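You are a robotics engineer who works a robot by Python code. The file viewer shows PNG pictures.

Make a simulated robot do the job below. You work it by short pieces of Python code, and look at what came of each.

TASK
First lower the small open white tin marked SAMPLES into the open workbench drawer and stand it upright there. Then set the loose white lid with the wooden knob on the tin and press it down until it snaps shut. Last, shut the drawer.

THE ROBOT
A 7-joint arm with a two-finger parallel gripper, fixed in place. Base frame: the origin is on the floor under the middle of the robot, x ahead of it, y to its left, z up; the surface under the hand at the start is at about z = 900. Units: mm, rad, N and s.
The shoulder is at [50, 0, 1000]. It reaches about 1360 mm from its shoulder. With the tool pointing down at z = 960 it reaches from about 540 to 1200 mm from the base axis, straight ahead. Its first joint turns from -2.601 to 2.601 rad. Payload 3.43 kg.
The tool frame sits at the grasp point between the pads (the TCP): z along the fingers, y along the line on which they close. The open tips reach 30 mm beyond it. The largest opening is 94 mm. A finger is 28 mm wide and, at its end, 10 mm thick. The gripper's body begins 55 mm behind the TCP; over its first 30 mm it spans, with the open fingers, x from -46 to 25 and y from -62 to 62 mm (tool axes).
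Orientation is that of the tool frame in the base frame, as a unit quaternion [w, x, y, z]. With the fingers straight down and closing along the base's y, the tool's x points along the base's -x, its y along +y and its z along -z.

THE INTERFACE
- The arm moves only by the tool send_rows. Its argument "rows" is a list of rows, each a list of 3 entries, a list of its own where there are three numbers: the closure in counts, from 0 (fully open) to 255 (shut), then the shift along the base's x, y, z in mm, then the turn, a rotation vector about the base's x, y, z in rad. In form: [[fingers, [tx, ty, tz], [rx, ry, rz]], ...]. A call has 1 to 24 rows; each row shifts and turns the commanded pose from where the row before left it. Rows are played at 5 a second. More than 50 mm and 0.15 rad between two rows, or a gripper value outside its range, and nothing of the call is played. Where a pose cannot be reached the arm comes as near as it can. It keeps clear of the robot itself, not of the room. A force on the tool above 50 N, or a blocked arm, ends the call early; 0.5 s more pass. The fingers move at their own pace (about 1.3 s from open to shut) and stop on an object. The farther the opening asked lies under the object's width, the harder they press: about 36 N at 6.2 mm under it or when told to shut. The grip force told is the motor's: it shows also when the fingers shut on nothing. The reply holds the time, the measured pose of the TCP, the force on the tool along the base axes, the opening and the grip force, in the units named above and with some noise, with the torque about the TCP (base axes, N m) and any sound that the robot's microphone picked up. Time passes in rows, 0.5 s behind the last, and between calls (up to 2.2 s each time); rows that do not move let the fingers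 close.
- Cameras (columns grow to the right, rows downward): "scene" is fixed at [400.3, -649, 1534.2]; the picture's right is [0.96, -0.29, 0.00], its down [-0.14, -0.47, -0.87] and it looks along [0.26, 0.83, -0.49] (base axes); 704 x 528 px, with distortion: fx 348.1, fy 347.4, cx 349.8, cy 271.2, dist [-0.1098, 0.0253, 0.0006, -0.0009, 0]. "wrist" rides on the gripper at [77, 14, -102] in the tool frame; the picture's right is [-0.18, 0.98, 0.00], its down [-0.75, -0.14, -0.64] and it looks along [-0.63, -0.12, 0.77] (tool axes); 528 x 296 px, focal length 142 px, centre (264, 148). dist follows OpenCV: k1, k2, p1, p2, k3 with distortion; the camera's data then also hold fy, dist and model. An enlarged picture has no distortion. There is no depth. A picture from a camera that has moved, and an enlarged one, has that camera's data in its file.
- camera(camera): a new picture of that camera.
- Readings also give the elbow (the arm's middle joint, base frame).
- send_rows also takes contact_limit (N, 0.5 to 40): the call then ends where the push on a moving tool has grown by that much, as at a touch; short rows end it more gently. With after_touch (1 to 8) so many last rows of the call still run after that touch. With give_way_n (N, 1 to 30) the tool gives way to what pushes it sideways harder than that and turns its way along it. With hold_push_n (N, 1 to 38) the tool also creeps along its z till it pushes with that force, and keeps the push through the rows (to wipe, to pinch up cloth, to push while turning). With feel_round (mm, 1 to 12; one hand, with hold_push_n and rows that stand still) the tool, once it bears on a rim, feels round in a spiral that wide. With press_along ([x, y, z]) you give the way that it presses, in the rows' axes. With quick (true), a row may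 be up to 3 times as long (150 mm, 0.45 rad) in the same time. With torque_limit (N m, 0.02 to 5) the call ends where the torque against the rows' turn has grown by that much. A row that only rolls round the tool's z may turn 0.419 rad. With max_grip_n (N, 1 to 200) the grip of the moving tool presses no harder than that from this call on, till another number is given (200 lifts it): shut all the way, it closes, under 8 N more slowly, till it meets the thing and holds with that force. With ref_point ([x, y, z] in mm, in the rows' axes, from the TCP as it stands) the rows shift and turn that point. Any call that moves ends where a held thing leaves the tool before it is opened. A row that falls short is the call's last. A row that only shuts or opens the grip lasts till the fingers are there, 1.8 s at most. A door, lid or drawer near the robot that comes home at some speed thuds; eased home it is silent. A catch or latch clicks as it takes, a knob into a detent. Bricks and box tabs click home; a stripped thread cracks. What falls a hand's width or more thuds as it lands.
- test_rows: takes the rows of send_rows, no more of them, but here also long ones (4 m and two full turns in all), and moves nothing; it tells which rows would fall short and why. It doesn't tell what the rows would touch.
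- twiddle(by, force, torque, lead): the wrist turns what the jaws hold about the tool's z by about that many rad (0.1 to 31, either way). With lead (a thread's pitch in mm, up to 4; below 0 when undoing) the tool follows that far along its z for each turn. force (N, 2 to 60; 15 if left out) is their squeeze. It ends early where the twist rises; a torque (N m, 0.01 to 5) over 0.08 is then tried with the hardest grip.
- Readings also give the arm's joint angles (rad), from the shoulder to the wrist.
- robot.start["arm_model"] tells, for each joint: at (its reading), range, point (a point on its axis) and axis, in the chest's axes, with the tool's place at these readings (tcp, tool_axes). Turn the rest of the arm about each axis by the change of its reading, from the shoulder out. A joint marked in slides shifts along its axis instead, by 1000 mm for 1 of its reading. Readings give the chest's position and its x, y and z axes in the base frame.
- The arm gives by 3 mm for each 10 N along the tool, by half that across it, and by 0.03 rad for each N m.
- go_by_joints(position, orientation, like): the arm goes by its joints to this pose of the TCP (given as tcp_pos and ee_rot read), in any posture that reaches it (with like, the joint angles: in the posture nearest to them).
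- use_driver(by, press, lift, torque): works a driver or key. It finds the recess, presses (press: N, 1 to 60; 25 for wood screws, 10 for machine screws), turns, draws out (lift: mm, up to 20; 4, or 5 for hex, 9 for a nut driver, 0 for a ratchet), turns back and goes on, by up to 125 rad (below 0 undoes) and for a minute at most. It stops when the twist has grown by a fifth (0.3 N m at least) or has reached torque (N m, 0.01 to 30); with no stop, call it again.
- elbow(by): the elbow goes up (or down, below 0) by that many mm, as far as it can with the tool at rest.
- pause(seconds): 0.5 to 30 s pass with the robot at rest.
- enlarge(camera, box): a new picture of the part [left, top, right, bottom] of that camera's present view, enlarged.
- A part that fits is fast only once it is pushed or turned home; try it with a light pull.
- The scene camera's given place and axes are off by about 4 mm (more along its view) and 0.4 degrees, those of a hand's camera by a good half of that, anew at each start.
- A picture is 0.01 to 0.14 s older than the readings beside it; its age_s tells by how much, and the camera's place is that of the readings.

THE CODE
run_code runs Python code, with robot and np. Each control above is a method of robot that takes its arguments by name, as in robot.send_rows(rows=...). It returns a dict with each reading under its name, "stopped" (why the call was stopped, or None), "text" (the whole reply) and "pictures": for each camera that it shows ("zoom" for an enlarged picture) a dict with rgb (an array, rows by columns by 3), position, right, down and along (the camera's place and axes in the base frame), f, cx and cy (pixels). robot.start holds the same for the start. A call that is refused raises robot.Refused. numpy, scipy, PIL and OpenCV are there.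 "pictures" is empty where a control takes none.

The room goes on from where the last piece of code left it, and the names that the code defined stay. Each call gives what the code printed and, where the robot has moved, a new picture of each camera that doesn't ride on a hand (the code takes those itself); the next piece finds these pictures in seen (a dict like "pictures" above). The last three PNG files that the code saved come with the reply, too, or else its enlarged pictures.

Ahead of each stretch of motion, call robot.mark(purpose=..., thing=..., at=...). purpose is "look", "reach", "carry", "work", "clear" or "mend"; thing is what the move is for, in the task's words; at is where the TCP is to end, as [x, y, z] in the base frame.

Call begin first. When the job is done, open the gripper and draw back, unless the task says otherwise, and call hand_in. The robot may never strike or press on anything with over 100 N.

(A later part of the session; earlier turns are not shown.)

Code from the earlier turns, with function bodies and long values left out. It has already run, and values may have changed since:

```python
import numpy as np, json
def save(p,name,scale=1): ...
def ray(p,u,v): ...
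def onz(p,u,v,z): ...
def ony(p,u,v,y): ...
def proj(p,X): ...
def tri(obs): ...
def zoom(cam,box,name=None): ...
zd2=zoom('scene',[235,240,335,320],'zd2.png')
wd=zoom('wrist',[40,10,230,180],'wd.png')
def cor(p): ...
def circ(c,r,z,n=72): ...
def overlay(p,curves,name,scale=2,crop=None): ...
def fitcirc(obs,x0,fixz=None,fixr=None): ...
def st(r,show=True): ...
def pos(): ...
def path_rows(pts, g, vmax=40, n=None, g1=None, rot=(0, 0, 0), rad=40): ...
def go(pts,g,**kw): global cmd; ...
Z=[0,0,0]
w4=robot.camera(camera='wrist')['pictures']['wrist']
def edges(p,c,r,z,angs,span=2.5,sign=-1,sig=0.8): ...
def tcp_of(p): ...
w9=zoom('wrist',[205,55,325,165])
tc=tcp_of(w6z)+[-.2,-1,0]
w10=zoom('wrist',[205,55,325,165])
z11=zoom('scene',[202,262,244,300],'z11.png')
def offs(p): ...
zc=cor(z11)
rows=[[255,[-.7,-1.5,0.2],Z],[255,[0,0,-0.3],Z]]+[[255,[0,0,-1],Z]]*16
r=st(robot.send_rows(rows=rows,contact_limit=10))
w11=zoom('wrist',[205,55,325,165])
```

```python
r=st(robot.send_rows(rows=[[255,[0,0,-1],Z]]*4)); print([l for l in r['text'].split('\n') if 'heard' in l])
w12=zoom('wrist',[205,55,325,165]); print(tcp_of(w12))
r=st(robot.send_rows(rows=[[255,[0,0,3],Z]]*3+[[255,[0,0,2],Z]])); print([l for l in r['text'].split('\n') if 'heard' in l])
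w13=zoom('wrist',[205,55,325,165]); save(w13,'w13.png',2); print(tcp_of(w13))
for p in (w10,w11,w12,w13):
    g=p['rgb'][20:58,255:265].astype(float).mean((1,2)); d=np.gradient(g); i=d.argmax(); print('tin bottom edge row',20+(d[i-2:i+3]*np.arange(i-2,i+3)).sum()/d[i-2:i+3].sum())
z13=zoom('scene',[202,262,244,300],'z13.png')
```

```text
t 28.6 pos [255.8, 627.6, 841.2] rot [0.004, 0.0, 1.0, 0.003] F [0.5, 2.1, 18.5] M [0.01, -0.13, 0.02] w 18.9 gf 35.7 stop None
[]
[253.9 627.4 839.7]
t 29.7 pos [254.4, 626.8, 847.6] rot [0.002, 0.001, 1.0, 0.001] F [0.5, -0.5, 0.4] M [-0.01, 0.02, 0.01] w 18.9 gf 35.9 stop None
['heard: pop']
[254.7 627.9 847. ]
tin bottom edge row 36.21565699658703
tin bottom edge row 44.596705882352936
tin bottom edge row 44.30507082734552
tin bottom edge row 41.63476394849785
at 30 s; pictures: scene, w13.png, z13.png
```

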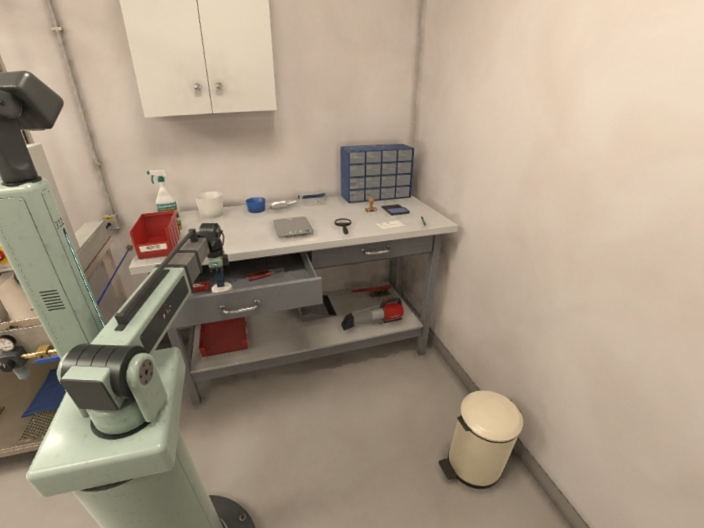

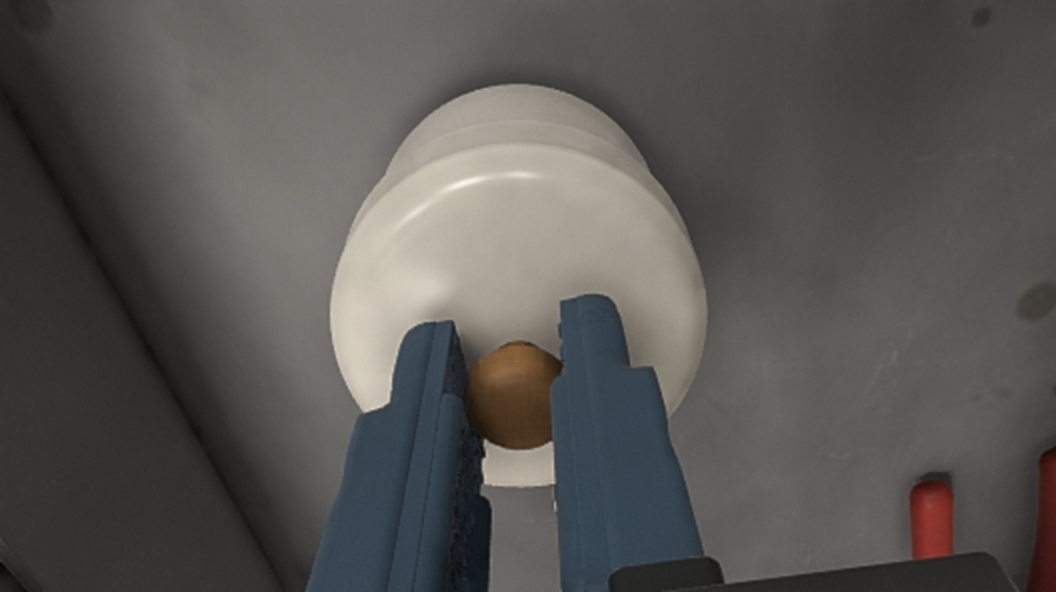

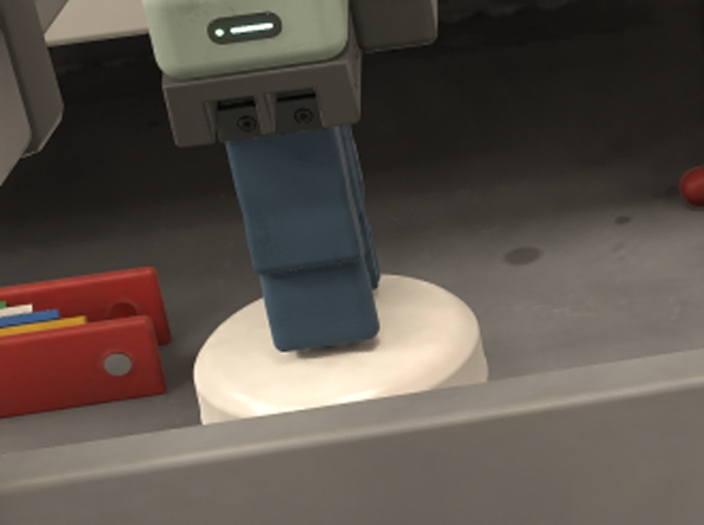

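```python
def heard(r): print([l for l in r['text'].split('\n') if 'heard' in l])
def edge_row(p):
    g=p['rgb'][20:58,255:265].astype(float).mean((1,2)); d=np.gradient(g); i=d.argmax(); return 20+(d[i-2:i+3]*np.arange(i-2,i+3)).sum()/d[i-2:i+3].sum()
robot.mark(purpose='mend',thing='loose white lid with the wooden knob',at=[255,627.5,862])
r=st(robot.send_rows(rows=[[255,[0,0,5],Z]]*3)); heard(r)
w14=zoom('wrist',[205,55,325,165]); save(w14,'w14.png',2); print(tcp_of(w14),edge_row(w14)); offs(w14)
z14=zoom('scene',[202,262,244,300],'z14.png')
```

```text
t 30.7 pos [254.4, 627.6, 861.7] rot [0.002, 0.001, 1.0, 0.001] F [-0.3, 0.9, -0.5] M [0.0, -0.04, 0.01] w 18.9 gf 35.7 stop None
[]
[254.5 628.8 860.8] 35.7478
tin bottom [255.56 627.21 745.93] 0.3
tin bottom [255.68 627.16] 0.4
lid shoulder [254.99 628.26  39.68] 0.2
tin - lid [ 0.69 -1.1 ]
at 31 s; pictures: scene, w14.png, z14.png
```

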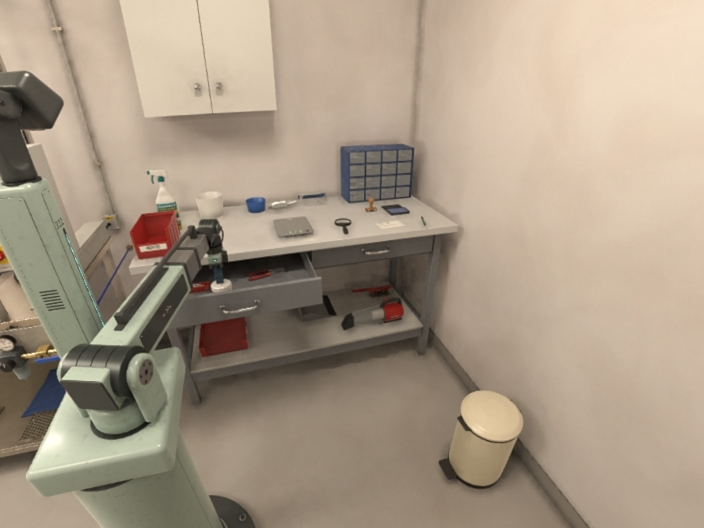

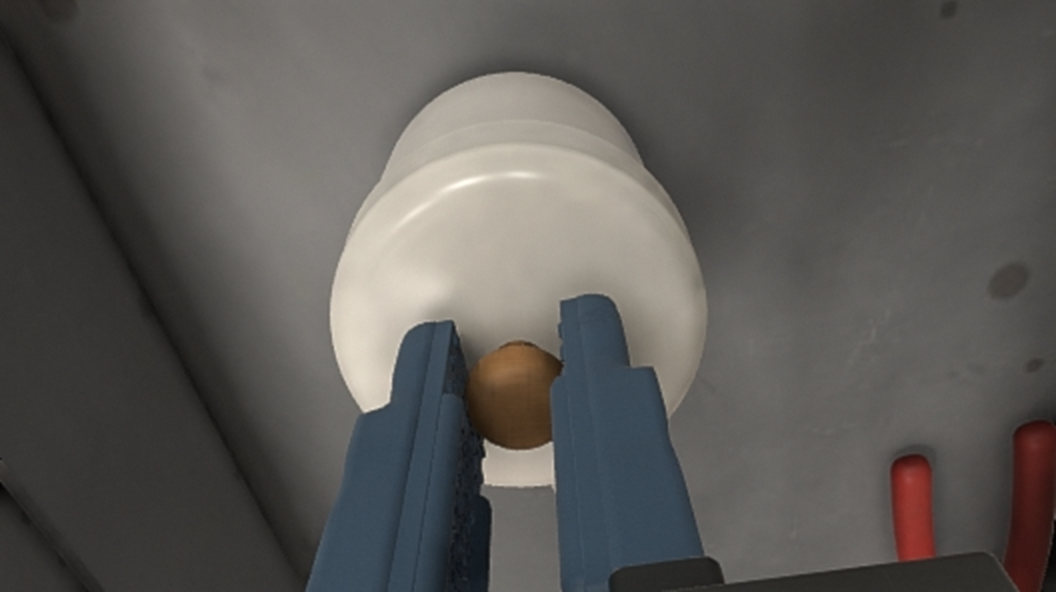

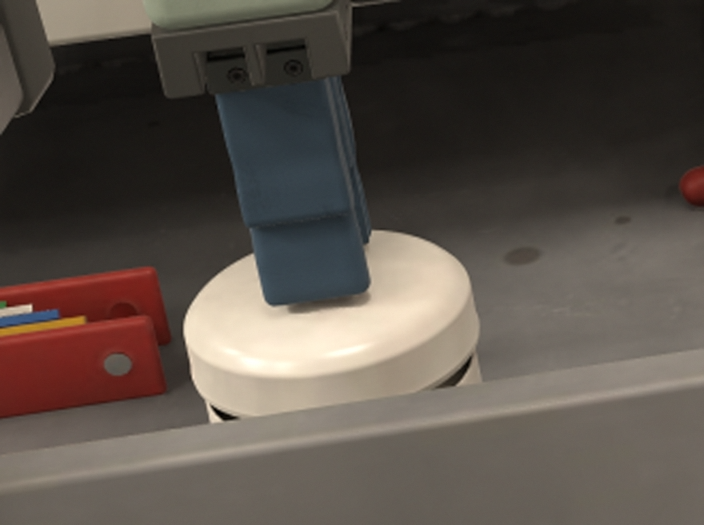

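```python
robot.mark(purpose='work',thing='loose white lid with the wooden knob',at=[255.3,627.2,841])
rows=[[255,[.4,-.5,-2],Z],[255,[.3,-.5,-2],Z]]+[[255,[0,0,-1.5],Z]]*12
r=st(robot.send_rows(rows=rows,contact_limit=12)); heard(r)
w15=zoom('wrist',[205,55,325,165]); print(tcp_of(w15),edge_row(w15))
if r['tcp_pos'][2]<846:
    r=st(robot.send_rows(rows=[[255,[0,0,-1.5],Z]]*6)); heard(r)
w16=zoom('wrist',[205,55,325,165]); save(w16,'w16.png',2); print(tcp_of(w16),edge_row(w16))
z15=zoom('scene',[202,262,244,300],'z15.png')
```

```text
t 33.8 pos [255.5, 627.2, 840.6] rot [0.002, 0.001, 1.0, 0.002] F [-1.7, -0.5, 8.9] M [0.01, -0.04, -0.01] w 18.9 gf 36.0 stop None
['heard: snap']
[253.8 626.8 840.6] 44.64830237027546
t 35.2 pos [255.7, 627.1, 840.5] rot [0.002, 0.0, 1.0, 0.003] F [-2.4, 0.1, 30.4] M [-0.02, -0.01, -0.03] w 18.9 gf 35.9 stop None
[]
[254.1 626.6 840.7] 44.990036231884055
at 35 s; pictures: scene, w16.png, z15.png
```

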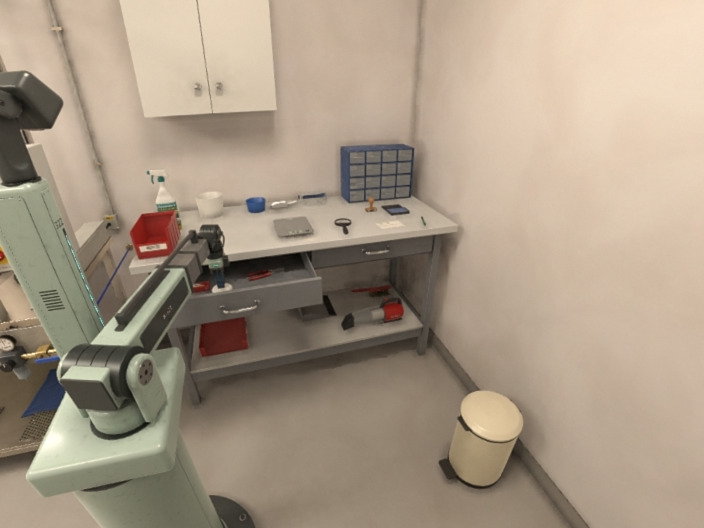

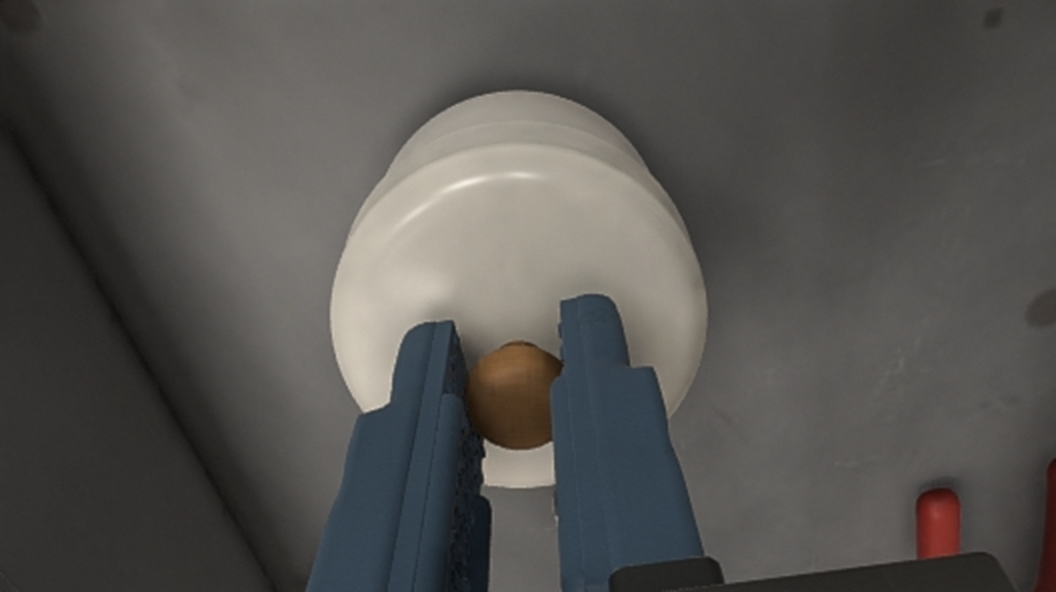

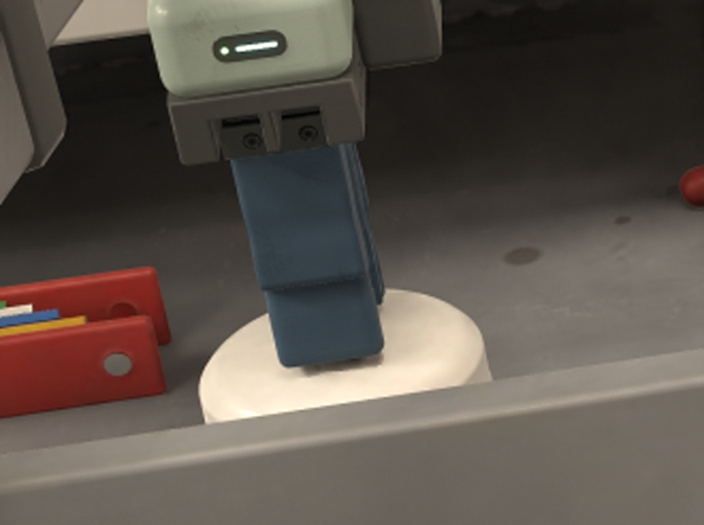

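```python
r=st(robot.send_rows(rows=[[255,[0,0,3],Z]]*3+[[255,[0,0,1.5],Z]]*4)); heard(r)
w17=zoom('wrist',[205,55,325,165]); save(w17,'w17.png',2); print(tcp_of(w17),edge_row(w17))
z16=zoom('scene',[202,262,244,300],'z16.png')
```

```text
t 37.0 pos [257.1, 625.7, 846.6] rot [0.001, 0.0, 1.0, 0.0] F [-0.3, -0.1, -0.4] M [-0.02, -0.01, 0.04] w 18.9 gf 36.1 stop None
['heard: pop']
[255.  627.5 845.4] 42.68058810995099
at 37 s; pictures: scene, w17.png, z16.png
```

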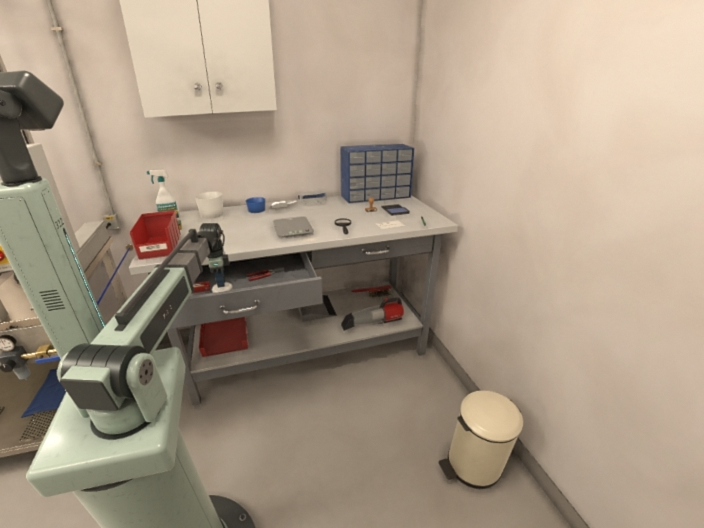

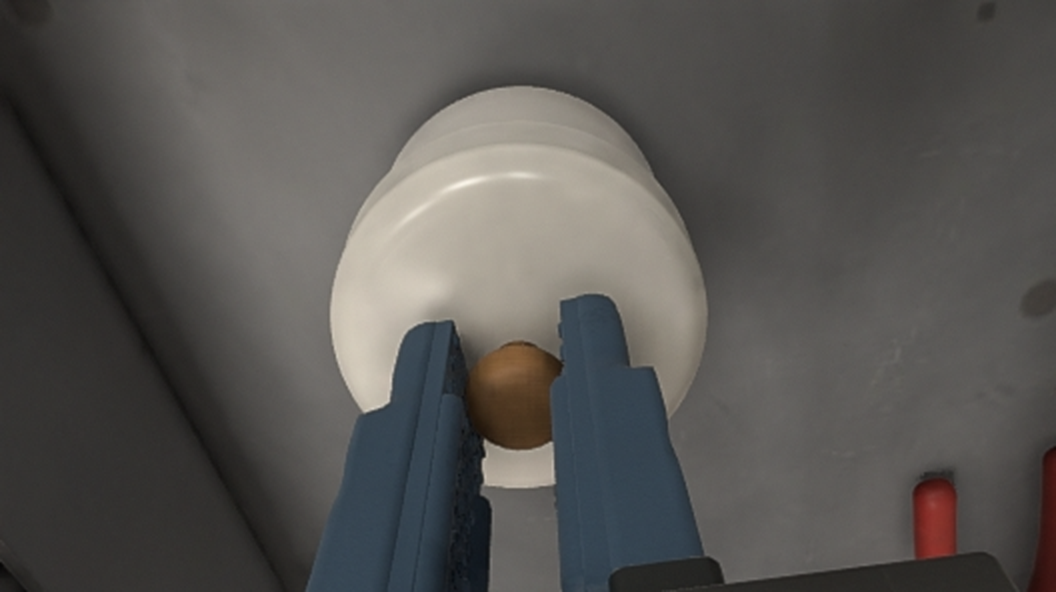

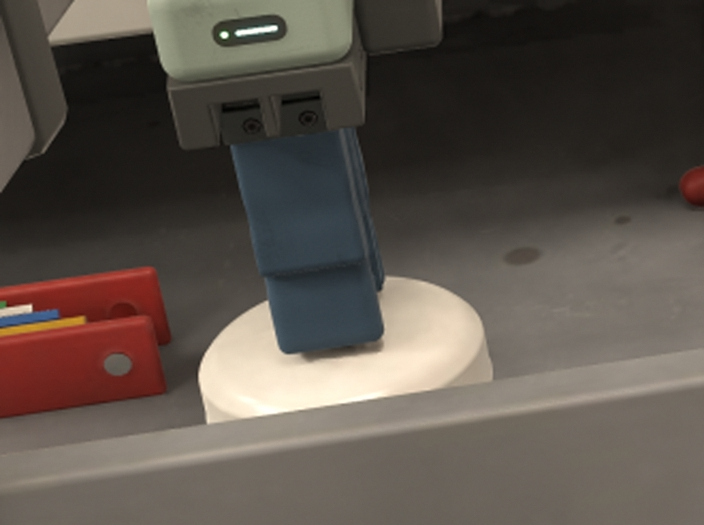

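```python
robot.mark(purpose='mend',thing='loose white lid with the wooden knob',at=[255,627.5,861])
r=st(robot.send_rows(rows=[[255,[0,0,5],Z]]*3)); heard(r)
w18=zoom('wrist',[205,55,325,165]); save(w18,'w18.png',2); print(tcp_of(w18),edge_row(w18)); offs(w18)
z17=zoom('scene',[202,262,244,300],'z17.png')
```

```text
t 37.9 pos [255.2, 626.4, 860.5] rot [0.001, 0.0, 1.0, 0.0] F [0.9, 0.6, 0.3] M [-0.01, 0.03, -0.02] w 18.9 gf 36.2 stop None
[]
[255.9 626.9 860.2] 36.07978404319137
tin bottom [257.46 626.41 745.72] 0.1
tin bottom [257.54 626.38] 0.1
lid shoulder [256.74 626.25  39.69] 0.3
tin - lid [0.81 0.12]
at 38 s; pictures: scene, w18.png, z17.png
```

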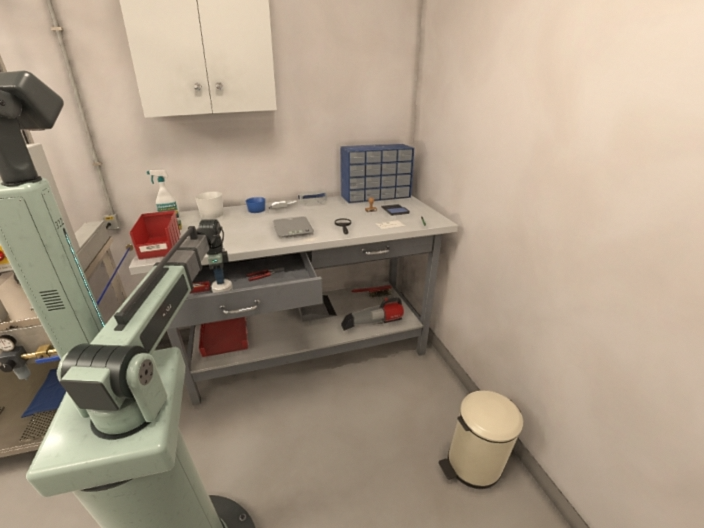

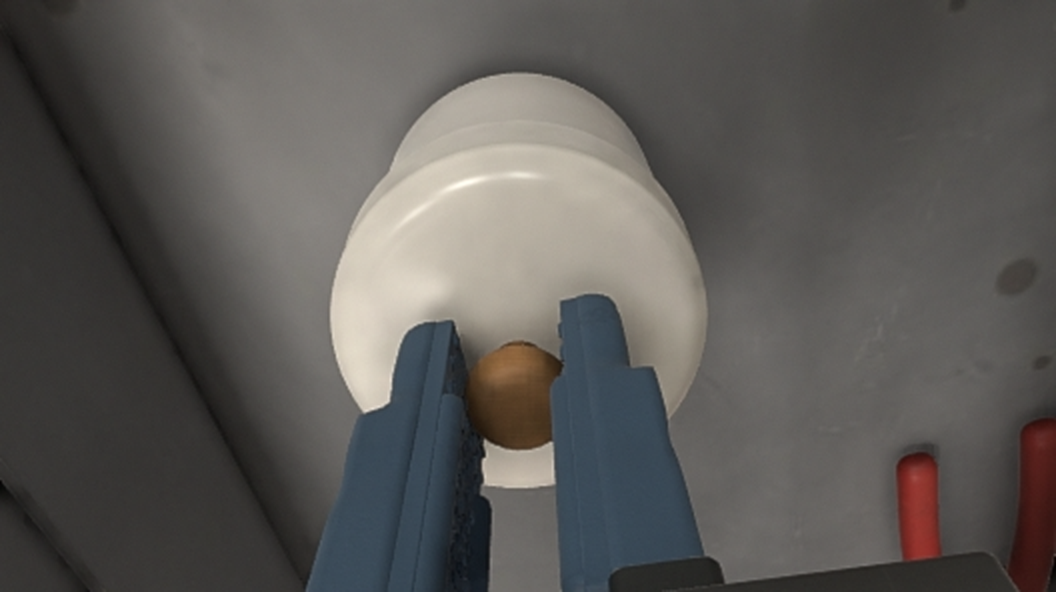

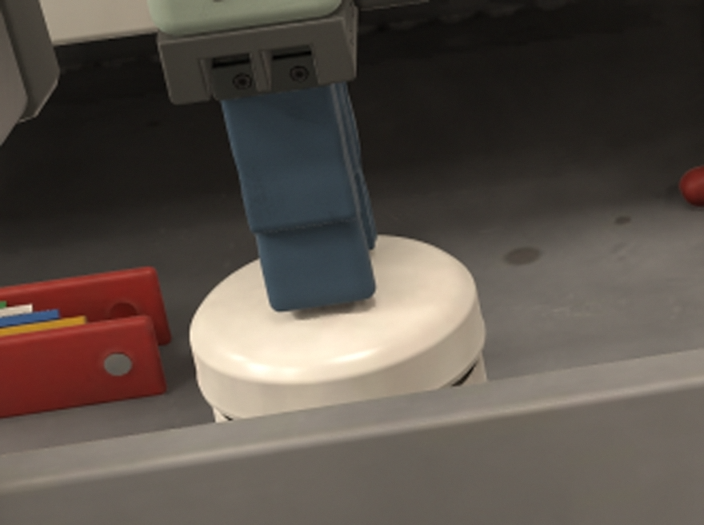

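```python
robot.mark(purpose='work',thing='loose white lid with the wooden knob',at=[256.3,626.6,841])
rows=[[255,[.4,0,-2],Z],[255,[.3,0,-2],Z]]+[[255,[0,0,-1.5],Z]]*12
r=st(robot.send_rows(rows=rows,contact_limit=12)); heard(r)
if r['tcp_pos'][2]<846 and r['stopped'] is None:
    r=st(robot.send_rows(rows=[[255,[0,0,-2],Z]]*3)); heard(r)
    up=(r['ft_force'][2]-3)*0.33
    r=st(robot.send_rows(rows=[[255,[0,0,up/3],Z]]*3)); heard(r)
w19=zoom('wrist',[205,55,325,165]); save(w19,'w19.png',2); print(tcp_of(w19),edge_row(w19))
z18=zoom('scene',[202,262,244,300],'z18.png')
zh=zoom('scene',[210,285,270,330],'zh.png')
```

```text
t 40.9 pos [255.8, 625.7, 841.0] rot [0.001, 0.0, 1.0, 0.001] F [-0.6, 0.0, 8.6] M [0.01, -0.02, 0.0] w 18.9 gf 36.2 stop None
['heard: snap']
t 41.8 pos [255.7, 625.7, 841.0] rot [0.002, 0.0, 1.0, 0.001] F [0.3, 0.3, 25.1] M [-0.05, 0.0, -0.01] w 18.9 gf 35.7 stop None
[]
t 42.6 pos [255.5, 625.9, 841.1] rot [0.001, 0.0, 1.0, 0.001] F [-0.9, -0.7, 3.5] M [0.07, -0.01, -0.03] w 18.9 gf 36.0 stop None
[]
[256.  628.8 841.1] 45.00022451728783
at 43 s; pictures: scene, w19.png, z18.png, zh.png
```

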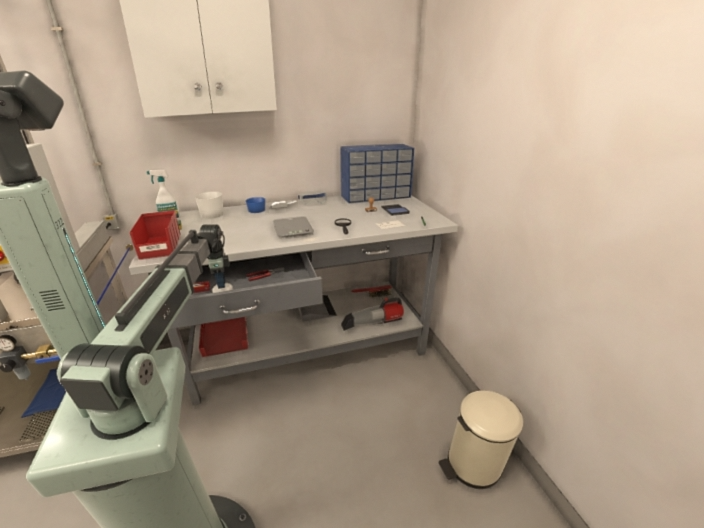

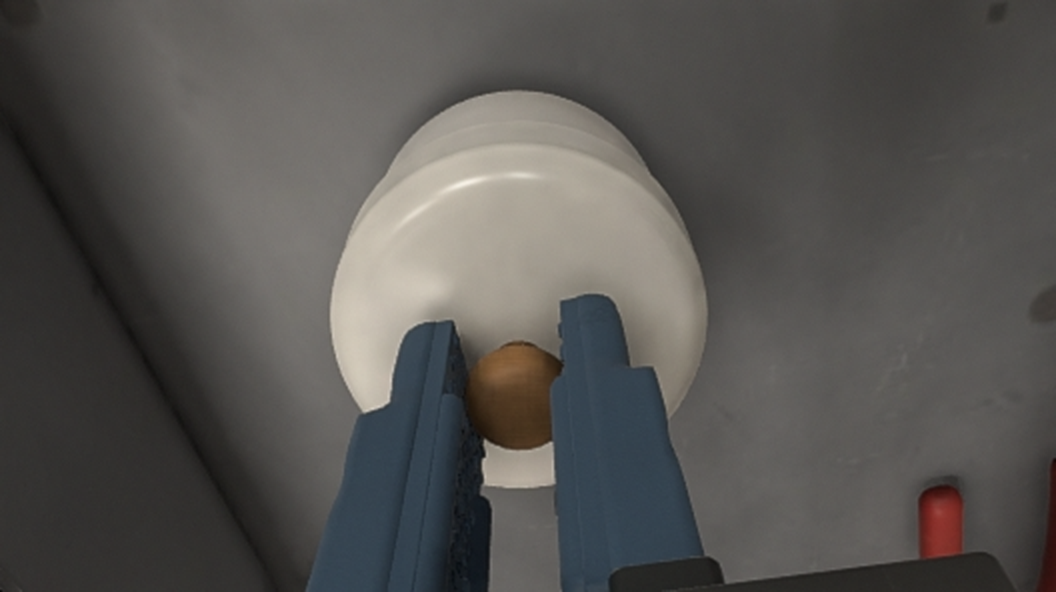

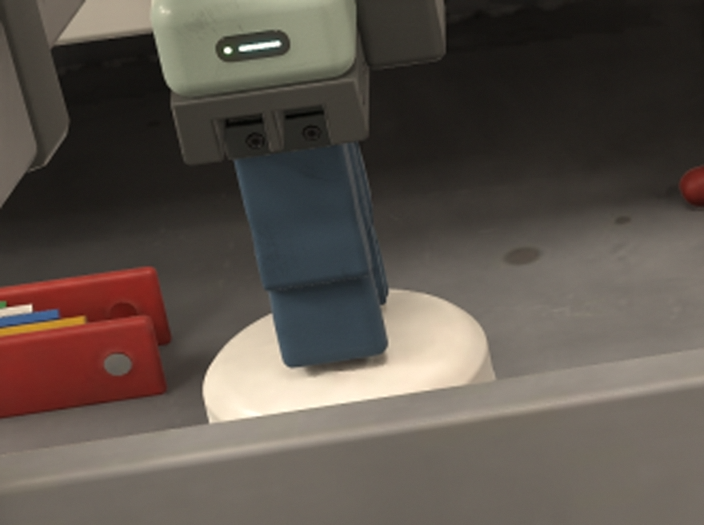

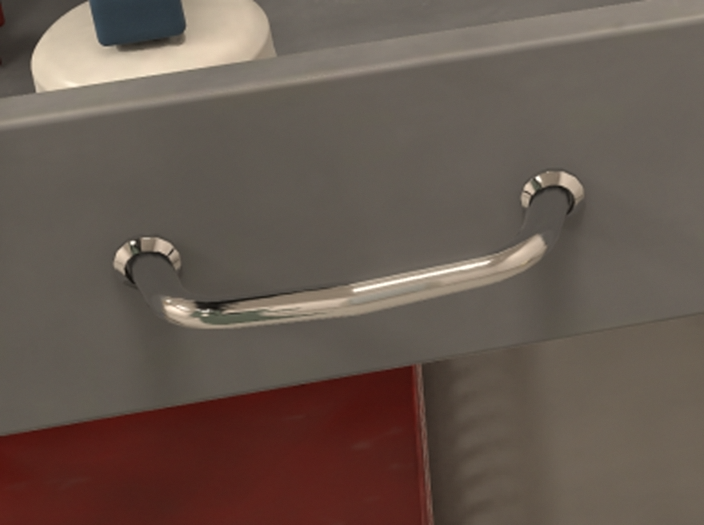

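```python
robot.mark(purpose='clear',thing='loose white lid with the wooden knob',at=[256,626,841])
r=st(robot.send_rows(rows=[[140,Z,Z]])); heard(r)
w20=zoom('wrist',[205,55,325,165]); save(w20,'w20.png',2); print(tcp_of(w20),edge_row(w20))
w21=robot.camera(camera='wrist')['pictures']['wrist']; save(w21,'w21.png',2)
z19=zoom('scene',[202,262,244,300],'z19.png')
print('finger pred',proj(cor(z18),[[256-14,606.5,811],[256+14,606.5,811]]))
for z in (845,850,855):
    print(z,'outer top edge scene',onz(cor(zh),350,78,z),'w4',onz(w4,109,0,z),'inner scene',onz(cor(zh),350,46,z),'w4',onz(w4,123,0,z))
for y in (490,495,500):
    a=ony(cor(zh),146,262,y);b=ony(cor(zh),553,196,y);print(y,a,b,'bar',onz(cor(zh),360,297,(a[2]+b[2])/2))
# shut neighbour drawer
print('open front bottom',ony(cor(zd2),600,413,495))
zb=ony(cor(zd2),600,413,495)[2]
print('neighbour bottom',onz(cor(zd2),545,186,zb),onz(cor(zd2),700,165,zb))
print('bench underside edge',ony(cor(zd2),480,77,731))
```

```text
t 43.8 pos [255.7, 625.9, 840.9] rot [0.001, 0.0, 1.0, 0.0] F [-0.2, -0.5, 0.4] M [0.0, 0.0, -0.01] w 41.8 gf 0.1 stop None
[]
[256.2 628.9 841. ] 45.045854562297365
finger pred [[286.57 369.52]
 [387.98 354.29]]
845 outer top edge scene [327.37 503.78 845.  ] w4 [130.04 484.23 845.  ] inner scene [327.92 524.1  845.  ] w4 [132.59 497.85 845.  ]
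850 outer top edge scene [327.9  495.42 850.  ] w4 [131.28 487.86 850.  ] inner scene [328.45 515.59 850.  ] w4 [133.76 501.14 850.  ]
855 outer top edge scene [328.43 487.05 855.  ] w4 [132.52 491.49 855.  ] inner scene [328.97 507.08 855.  ] w4 [134.93 504.44 855.  ]
490 [255.98 490.   796.38] [384.58 490.   796.1 ] bar [321.58 449.61 796.24]
495 [255.34 495.   793.14] [384.51 495.   792.86] bar [321.24 454.43 793.  ]
500 [254.71 500.   789.9 ] [384.44 500.   789.62] bar [320.89 459.25 789.76]
open front bottom [638.82 495.   735.77]
neighbour bottom [668.1  795.25 735.77] [786.37 792.86 735.77]
bench underside edge [615.76 731.   862.65]
at 44 s; pictures: scene, w20.png, w21.png, z19.png
```

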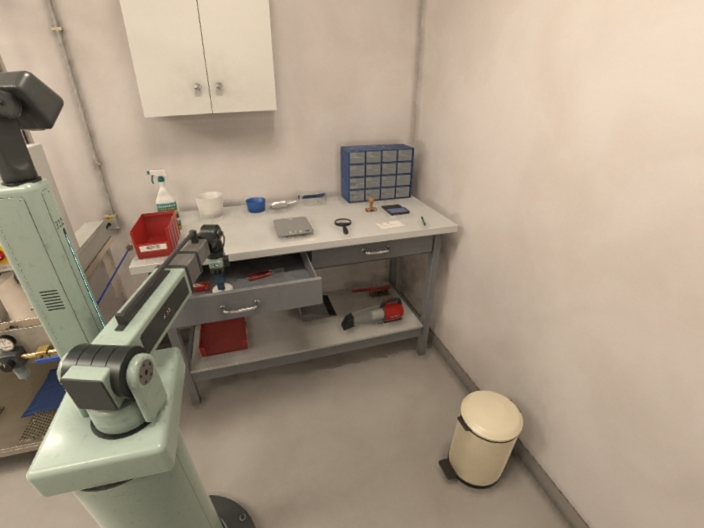

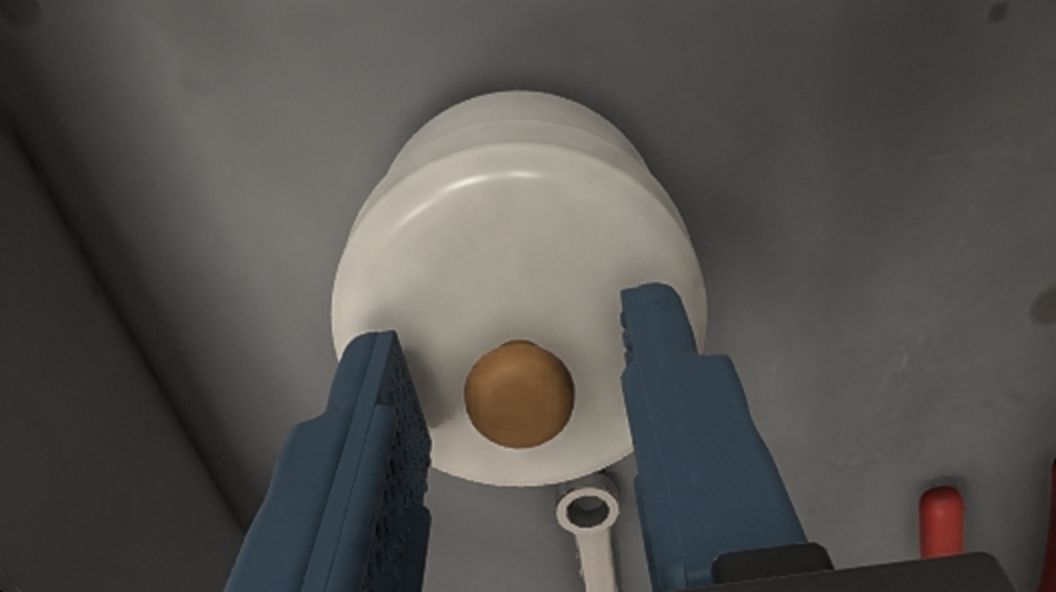

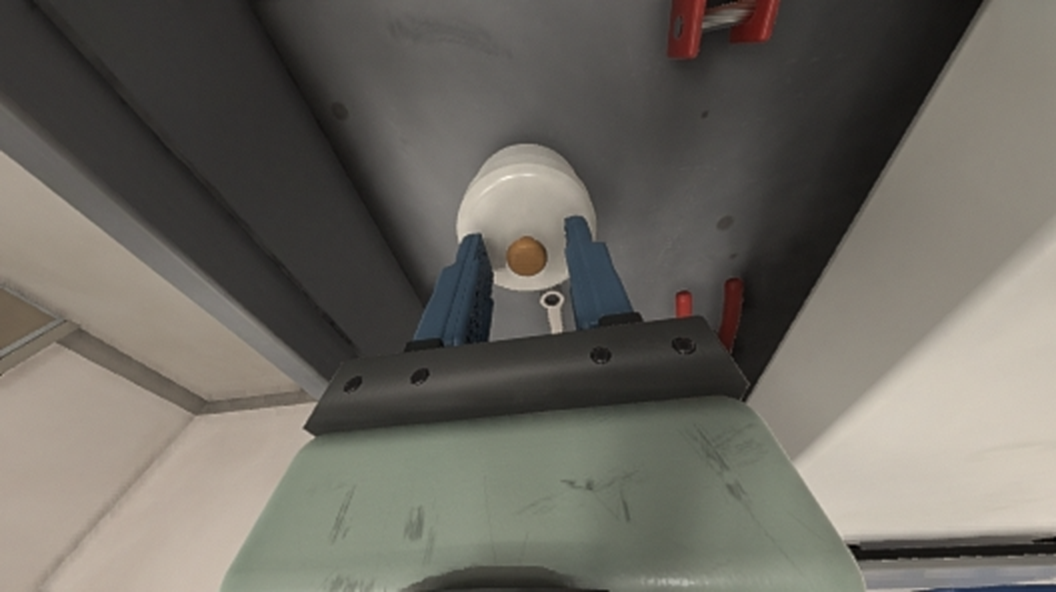

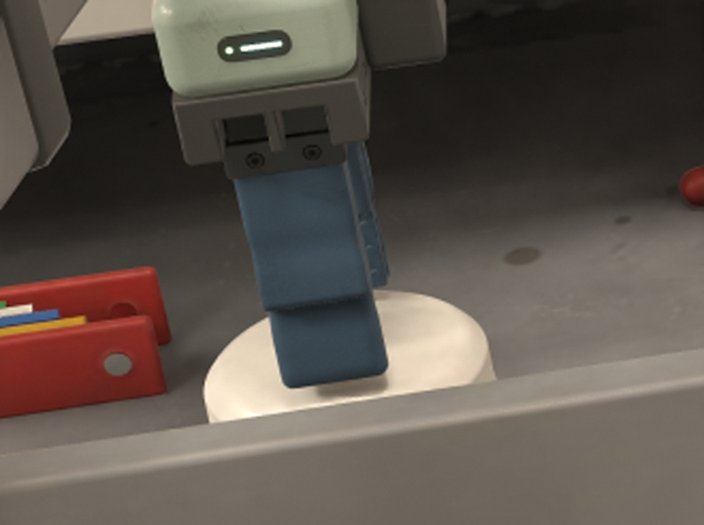

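```python
t=tcp_of(w20)
for u,v in [(622,290),(695,352),(729,357),(765,440),(805,540),(398,333),(327,412),(295,428),(268,500),(226,590)]:
    o,d=ray(w20,u/2,v/2); print((o+d*(t[0]-14-o[0])/d[0])-t)
def line_yz(obs):
    A=[];b=[]
    for p,u,v in obs:
        o,d=ray(p,u,v); n=np.array([d[2],-d[1]]);n/=np.linalg.norm(n);A.append(n);b.append(n@o[1:])
    x=np.linalg.lstsq(np.array(A),np.array(b),rcond=None)[0]; return x,np.array(A)@x-b
print('front outer top',line_yz([(w4,109,0),(w21,0,75),(w21,160,199),(cor(zh),350,74),(wd,200,165)]))
print('bench lower edge',line_yz([(w21,491,0),(w21,377,197),(w4,374,0),(cor(zd2),480,77)]))
th=np.radians(5)
bar=np.array([321,451,795.5]); g=bar+18*np.array([0,-np.sin(th),np.cos(th)])
e=bar+[0,301,0]+18*np.array([0,-np.sin(1.134),np.cos(1.134)])
p0=pos()
print(robot.test_rows(rows=[[180,[0,0,80],Z],[180,list(np.r_[g[:2]-p0[:2],0]),[th,0,0]],[180,[0,0,g[2]-p0[2]-80],Z],[180,list(e-g-[0,60,0]),[1.134-th,0,0]],[180,[0,65,0],Z]])['text'])
```

```text
[-14.    21.32 -29.63]
[-14.    30.08  -3.81]
[-14.    34.68  -0.75]
[-14.    34.83  20.92]
[-14.    34.61  39.94]
[-14.   -21.05 -28.03]
[-14.   -30.16  -3.87]
[-14.   -34.94  -0.53]
[-14.   -34.72  17.7 ]
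[-14.   -35.69  35.21]
front outer top (array([491.82, 853.23]), array([-1.31, -0.74,  0.99,  0.35,  1.13]))
bench lower edge (array([733.58, 862.29]), array([ 0.  ,  1.36, -0.62, -0.81]))
every row is in reach
at 44 s; pictures: scene
```

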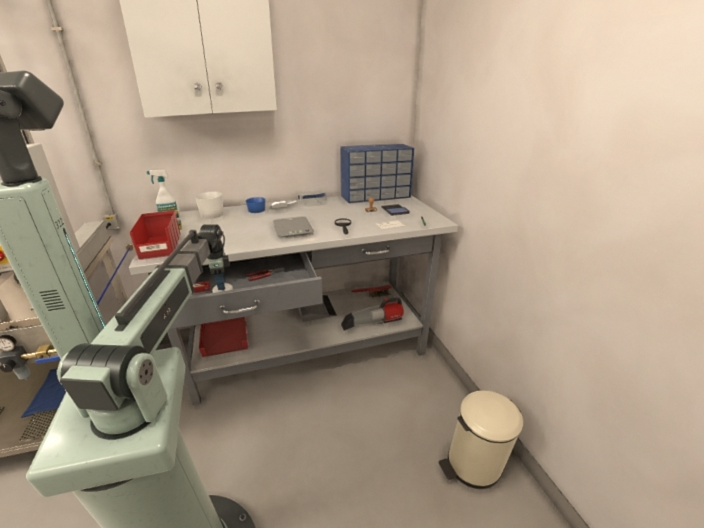

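```python
cmd=np.array([256,626.5,840.5])
pre=bar+62*np.array([0,-np.sin(th),np.cos(th)])
robot.mark(purpose='reach',thing='workbench drawer',at=[float(v) for v in g])
rows=path_rows([cmd,[256,626.5,922],[321,pre[1]-4,922],pre],140,rad=36,vmax=36)
n=len(rows)
for i,r_ in enumerate(rows):
    if i>=3:
        r_[0]=int(round(140+33*min(1,(i-2)/3))); r_[2]=[th/(n-3),0,0]
print(cmd+np.cumsum([r_[1] for r_ in rows],0))
r=st(robot.send_rows(rows=rows)); heard(r); cmd=pre.copy()
w22=zoom('wrist',[180,30,380,170]); print(w22['position'])
overlay(w22,[np.c_[np.linspace(265,375,23),np.full(23,451),np.full(23,795.5)]],'o1.png')
z20=zoom('scene',[195,262,285,335],'z20.png')
```

```text
[[256.   626.5  852.17]
 [256.   626.5  875.5 ]
 [258.   620.82 909.37]
 [268.3  591.51 922.  ]
 [279.91 558.49 922.  ]
 [291.52 525.47 922.  ]
 [303.12 492.44 922.  ]
 [314.69 459.68 919.56]
 [320.97 443.51 892.2 ]
 [321.   444.87 868.91]
 [321.   445.59 857.26]]
t 46.5 pos [321.2, 444.6, 857.1] rot [0.0, -0.001, 0.999, 0.041] F [0.3, -0.5, 0.5] M [0.06, 0.03, -0.01] w 30.1 gf 0.0 stop None
[]
[245.5 450.6 958.5]
at 46 s; pictures: scene, o1.png, z20.png
```

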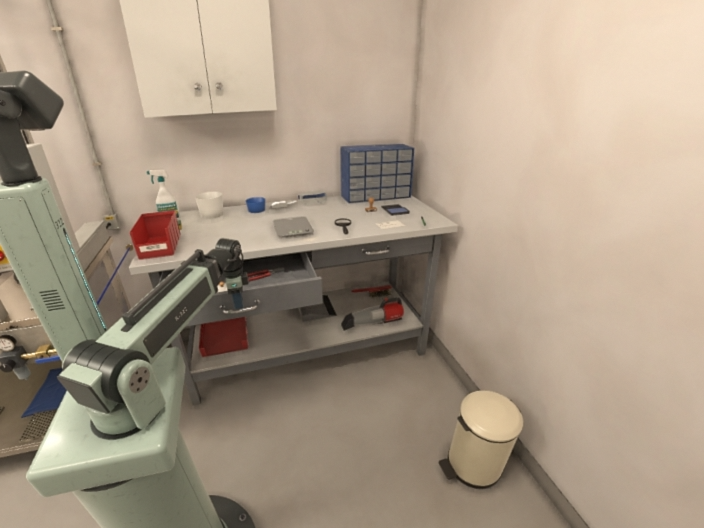

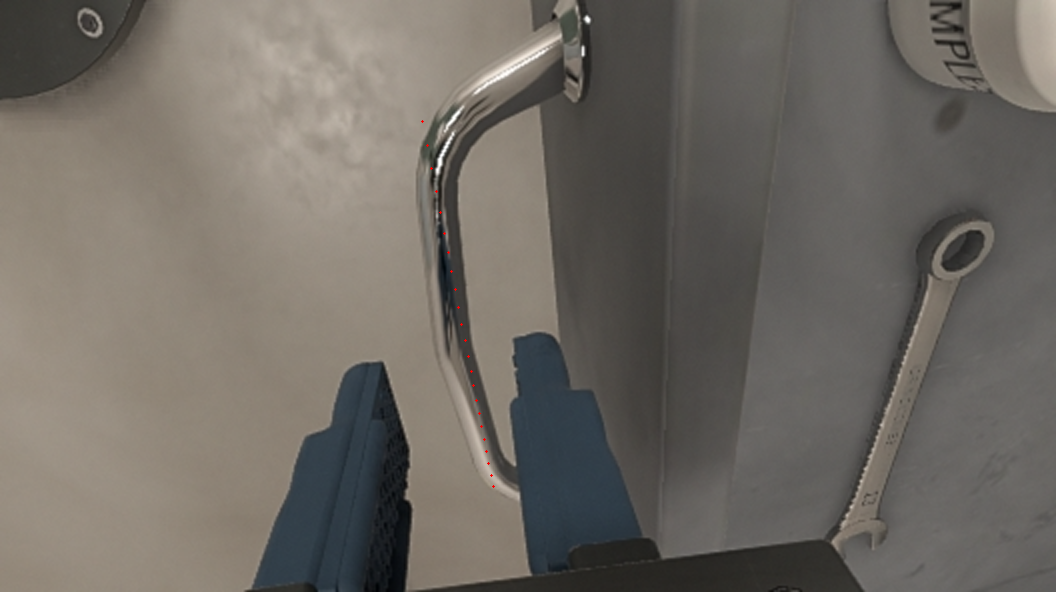

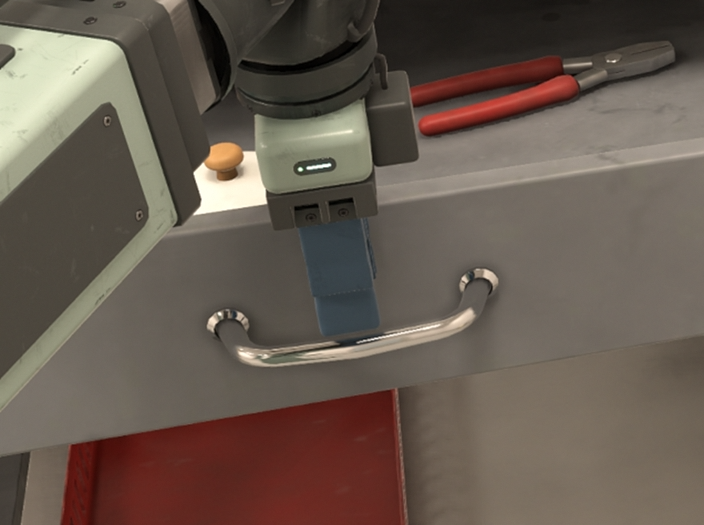

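```python
print(tri([(w22,455/2,350/2),(cor(z20),357,348)]))
print(line_yz([(w22,455/2,350/2),(cor(z20),357,348)]))
print('dia',np.linalg.norm(onz(w22,436/2,350/2,797)-onz(w22,474/2,346/2,797)))
w23=zoom('wrist',[335,0,445,80]); 
overlay(w23,[circ([257,626],38.3,747,36),circ([257,626],40.3,782,36)],'o1.png'); save(w23,'w23.png',2)
```

```text
(array([320.76, 447.53, 797.5 ]), [0.7, 0.7])
(array([447.74, 796.93]), array([0., 0.]))
dia 11.030589488343702
at 46 s; pictures: o1.png, w23.png
```

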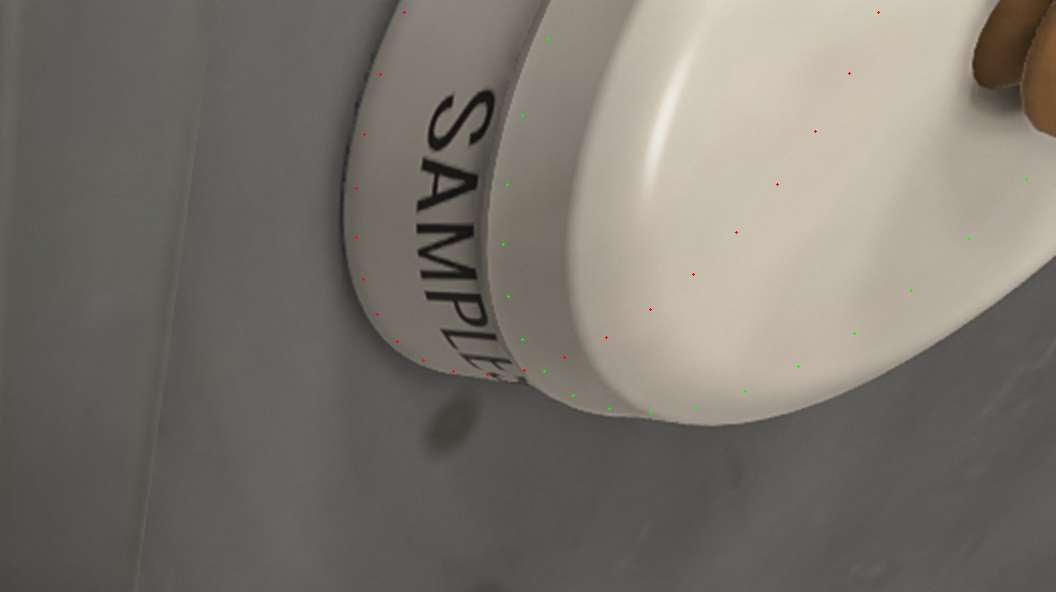

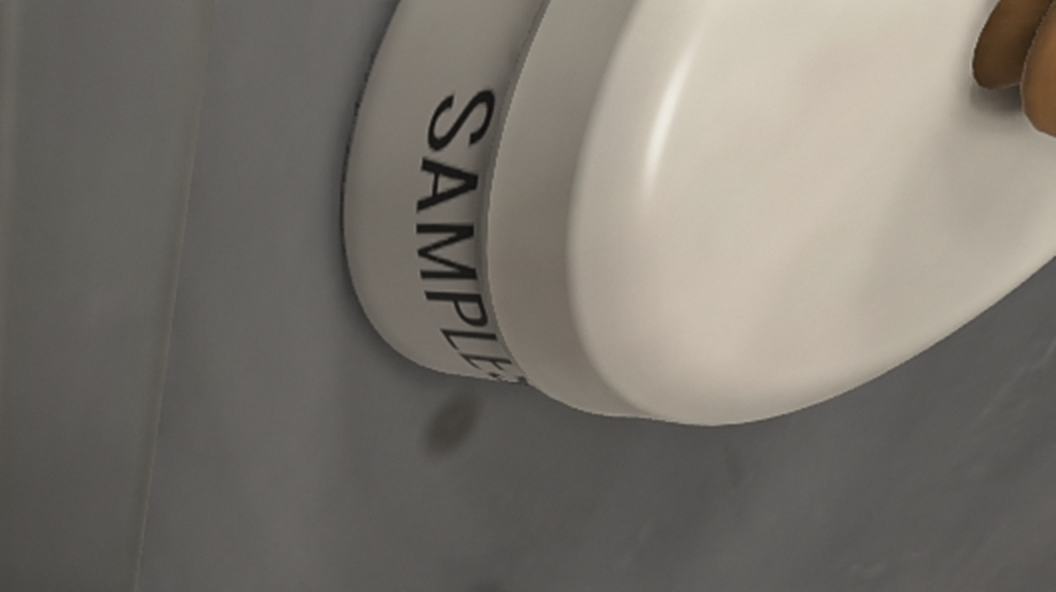

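```python
bar=np.array([321,448.2,797.]); D=19
def tcp_at(d,th_): return bar+[0,d,0]+D*np.array([0,-np.sin(th_),np.cos(th_)])
g=tcp_at(0,th)
r=go([g],173,n=4); heard(r)
assert np.abs(r['ft_force']).max()<4
r=st(robot.send_rows(rows=[[255,Z,Z]],max_grip_n=16)); heard(r)
th1=np.radians(65)
def push_rows(ds):
    rows=[]
    f=lambda d: th+(th1-th)*min(1,d/250)
    for a,b in zip(ds[:-1],ds[1:]):
        rows.append([255,[float(v) for v in tcp_at(b,f(b))-tcp_at(a,f(a))],[float(f(b)-f(a)),0,0]])
    return rows
steps=[3,6,10,14]+[17]*12+[14,11,8,6]; ds=np.r_[0,np.cumsum(steps)]; print(ds[-1],len(steps))
prow=push_rows(ds)
print(robot.test_rows(rows=prow+[[255,[0,35,0],Z]])['text'])
w24=zoom('wrist',[180,30,380,170]); save(w24,'w24.png',2)
z21=zoom('scene',[195,262,285,335],'z21.png')
```

```text
t 48.0 pos [320.6, 446.4, 815.1] rot [0.001, -0.001, 0.999, 0.041] F [-0.2, 0.3, 0.6] M [0.01, -0.01, -0.04] w 30.1 gf 0.1 stop None
[]
t 50.1 pos [320.5, 446.8, 815.1] rot [0.001, 0.003, 0.999, 0.045] F [0.4, 3.6, 0.5] M [0.01, -0.03, -0.28] w 12.6 gf 14.7 stop None
[]
276 20
every row is in reach
at 50 s; pictures: scene, w24.png, z21.png
```

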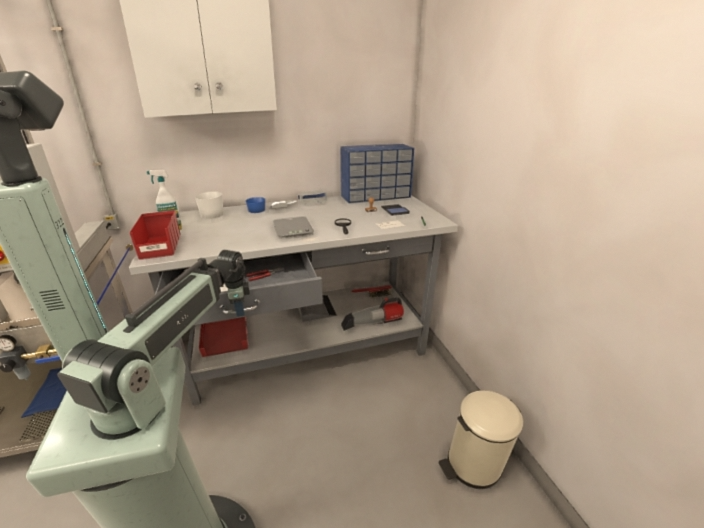

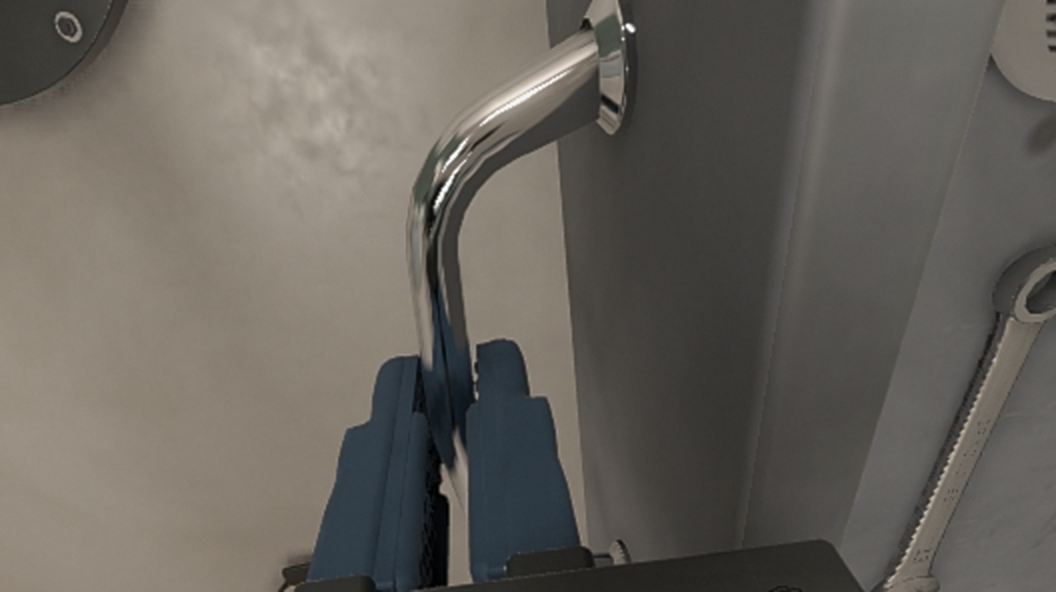

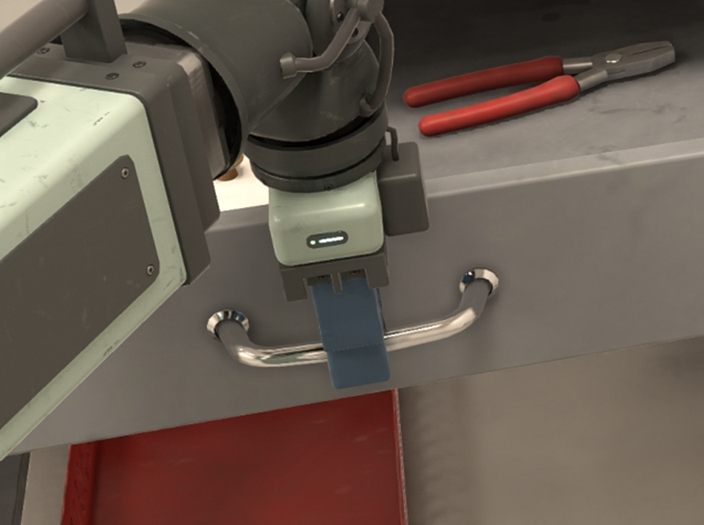

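```python
robot.mark(purpose='work',thing='workbench drawer',at=[float(v) for v in tcp_at(301,th1)])
r=st(robot.send_rows(rows=prow)); print(r['text']); print(tcp_at(276,th1))
w25=robot.camera(camera='wrist')['pictures']['wrist']; save(w25,'w25.png',2)
z22=zoom('scene',[190,230,350,340],'z22.png')
```

```text
t 54.5 pos [320.6, 704.3, 803.8] rot [-0.002, 0.003, 0.844, 0.536] F [0.0, -4.4, 2.9] M [-0.04, 0.14, -0.18] w 11.3 gf 13.8 stop None
t: 54.5
tcp_pos: [320.6, 704.3, 803.8]
ee_rot: [-0.002, 0.003, 0.844, 0.536]
ft_force: [0.0, -4.4, 2.9]
moment: [-0.04, 0.14, -0.18]
grip_width: 11.3
grip_force: 13.8
joint angles: [-1.094, 1.386, 0.049, 0.052, 0.991, -0.518, 0.436]
elbow: [276.2, 438.1, 908.7]
joints allow a turn about the tool's z of: [2.618, -3.316]
chest position: [-1.2, 0.7, 1000.6]
chest axes: [[1.0, 0.0, 0.0], [0.0, 1.0, 0.0002], [0.0, -0.0002, 1.0]]
[321.   706.98 805.03]
at 55 s; pictures: scene, w25.png, z22.png
```

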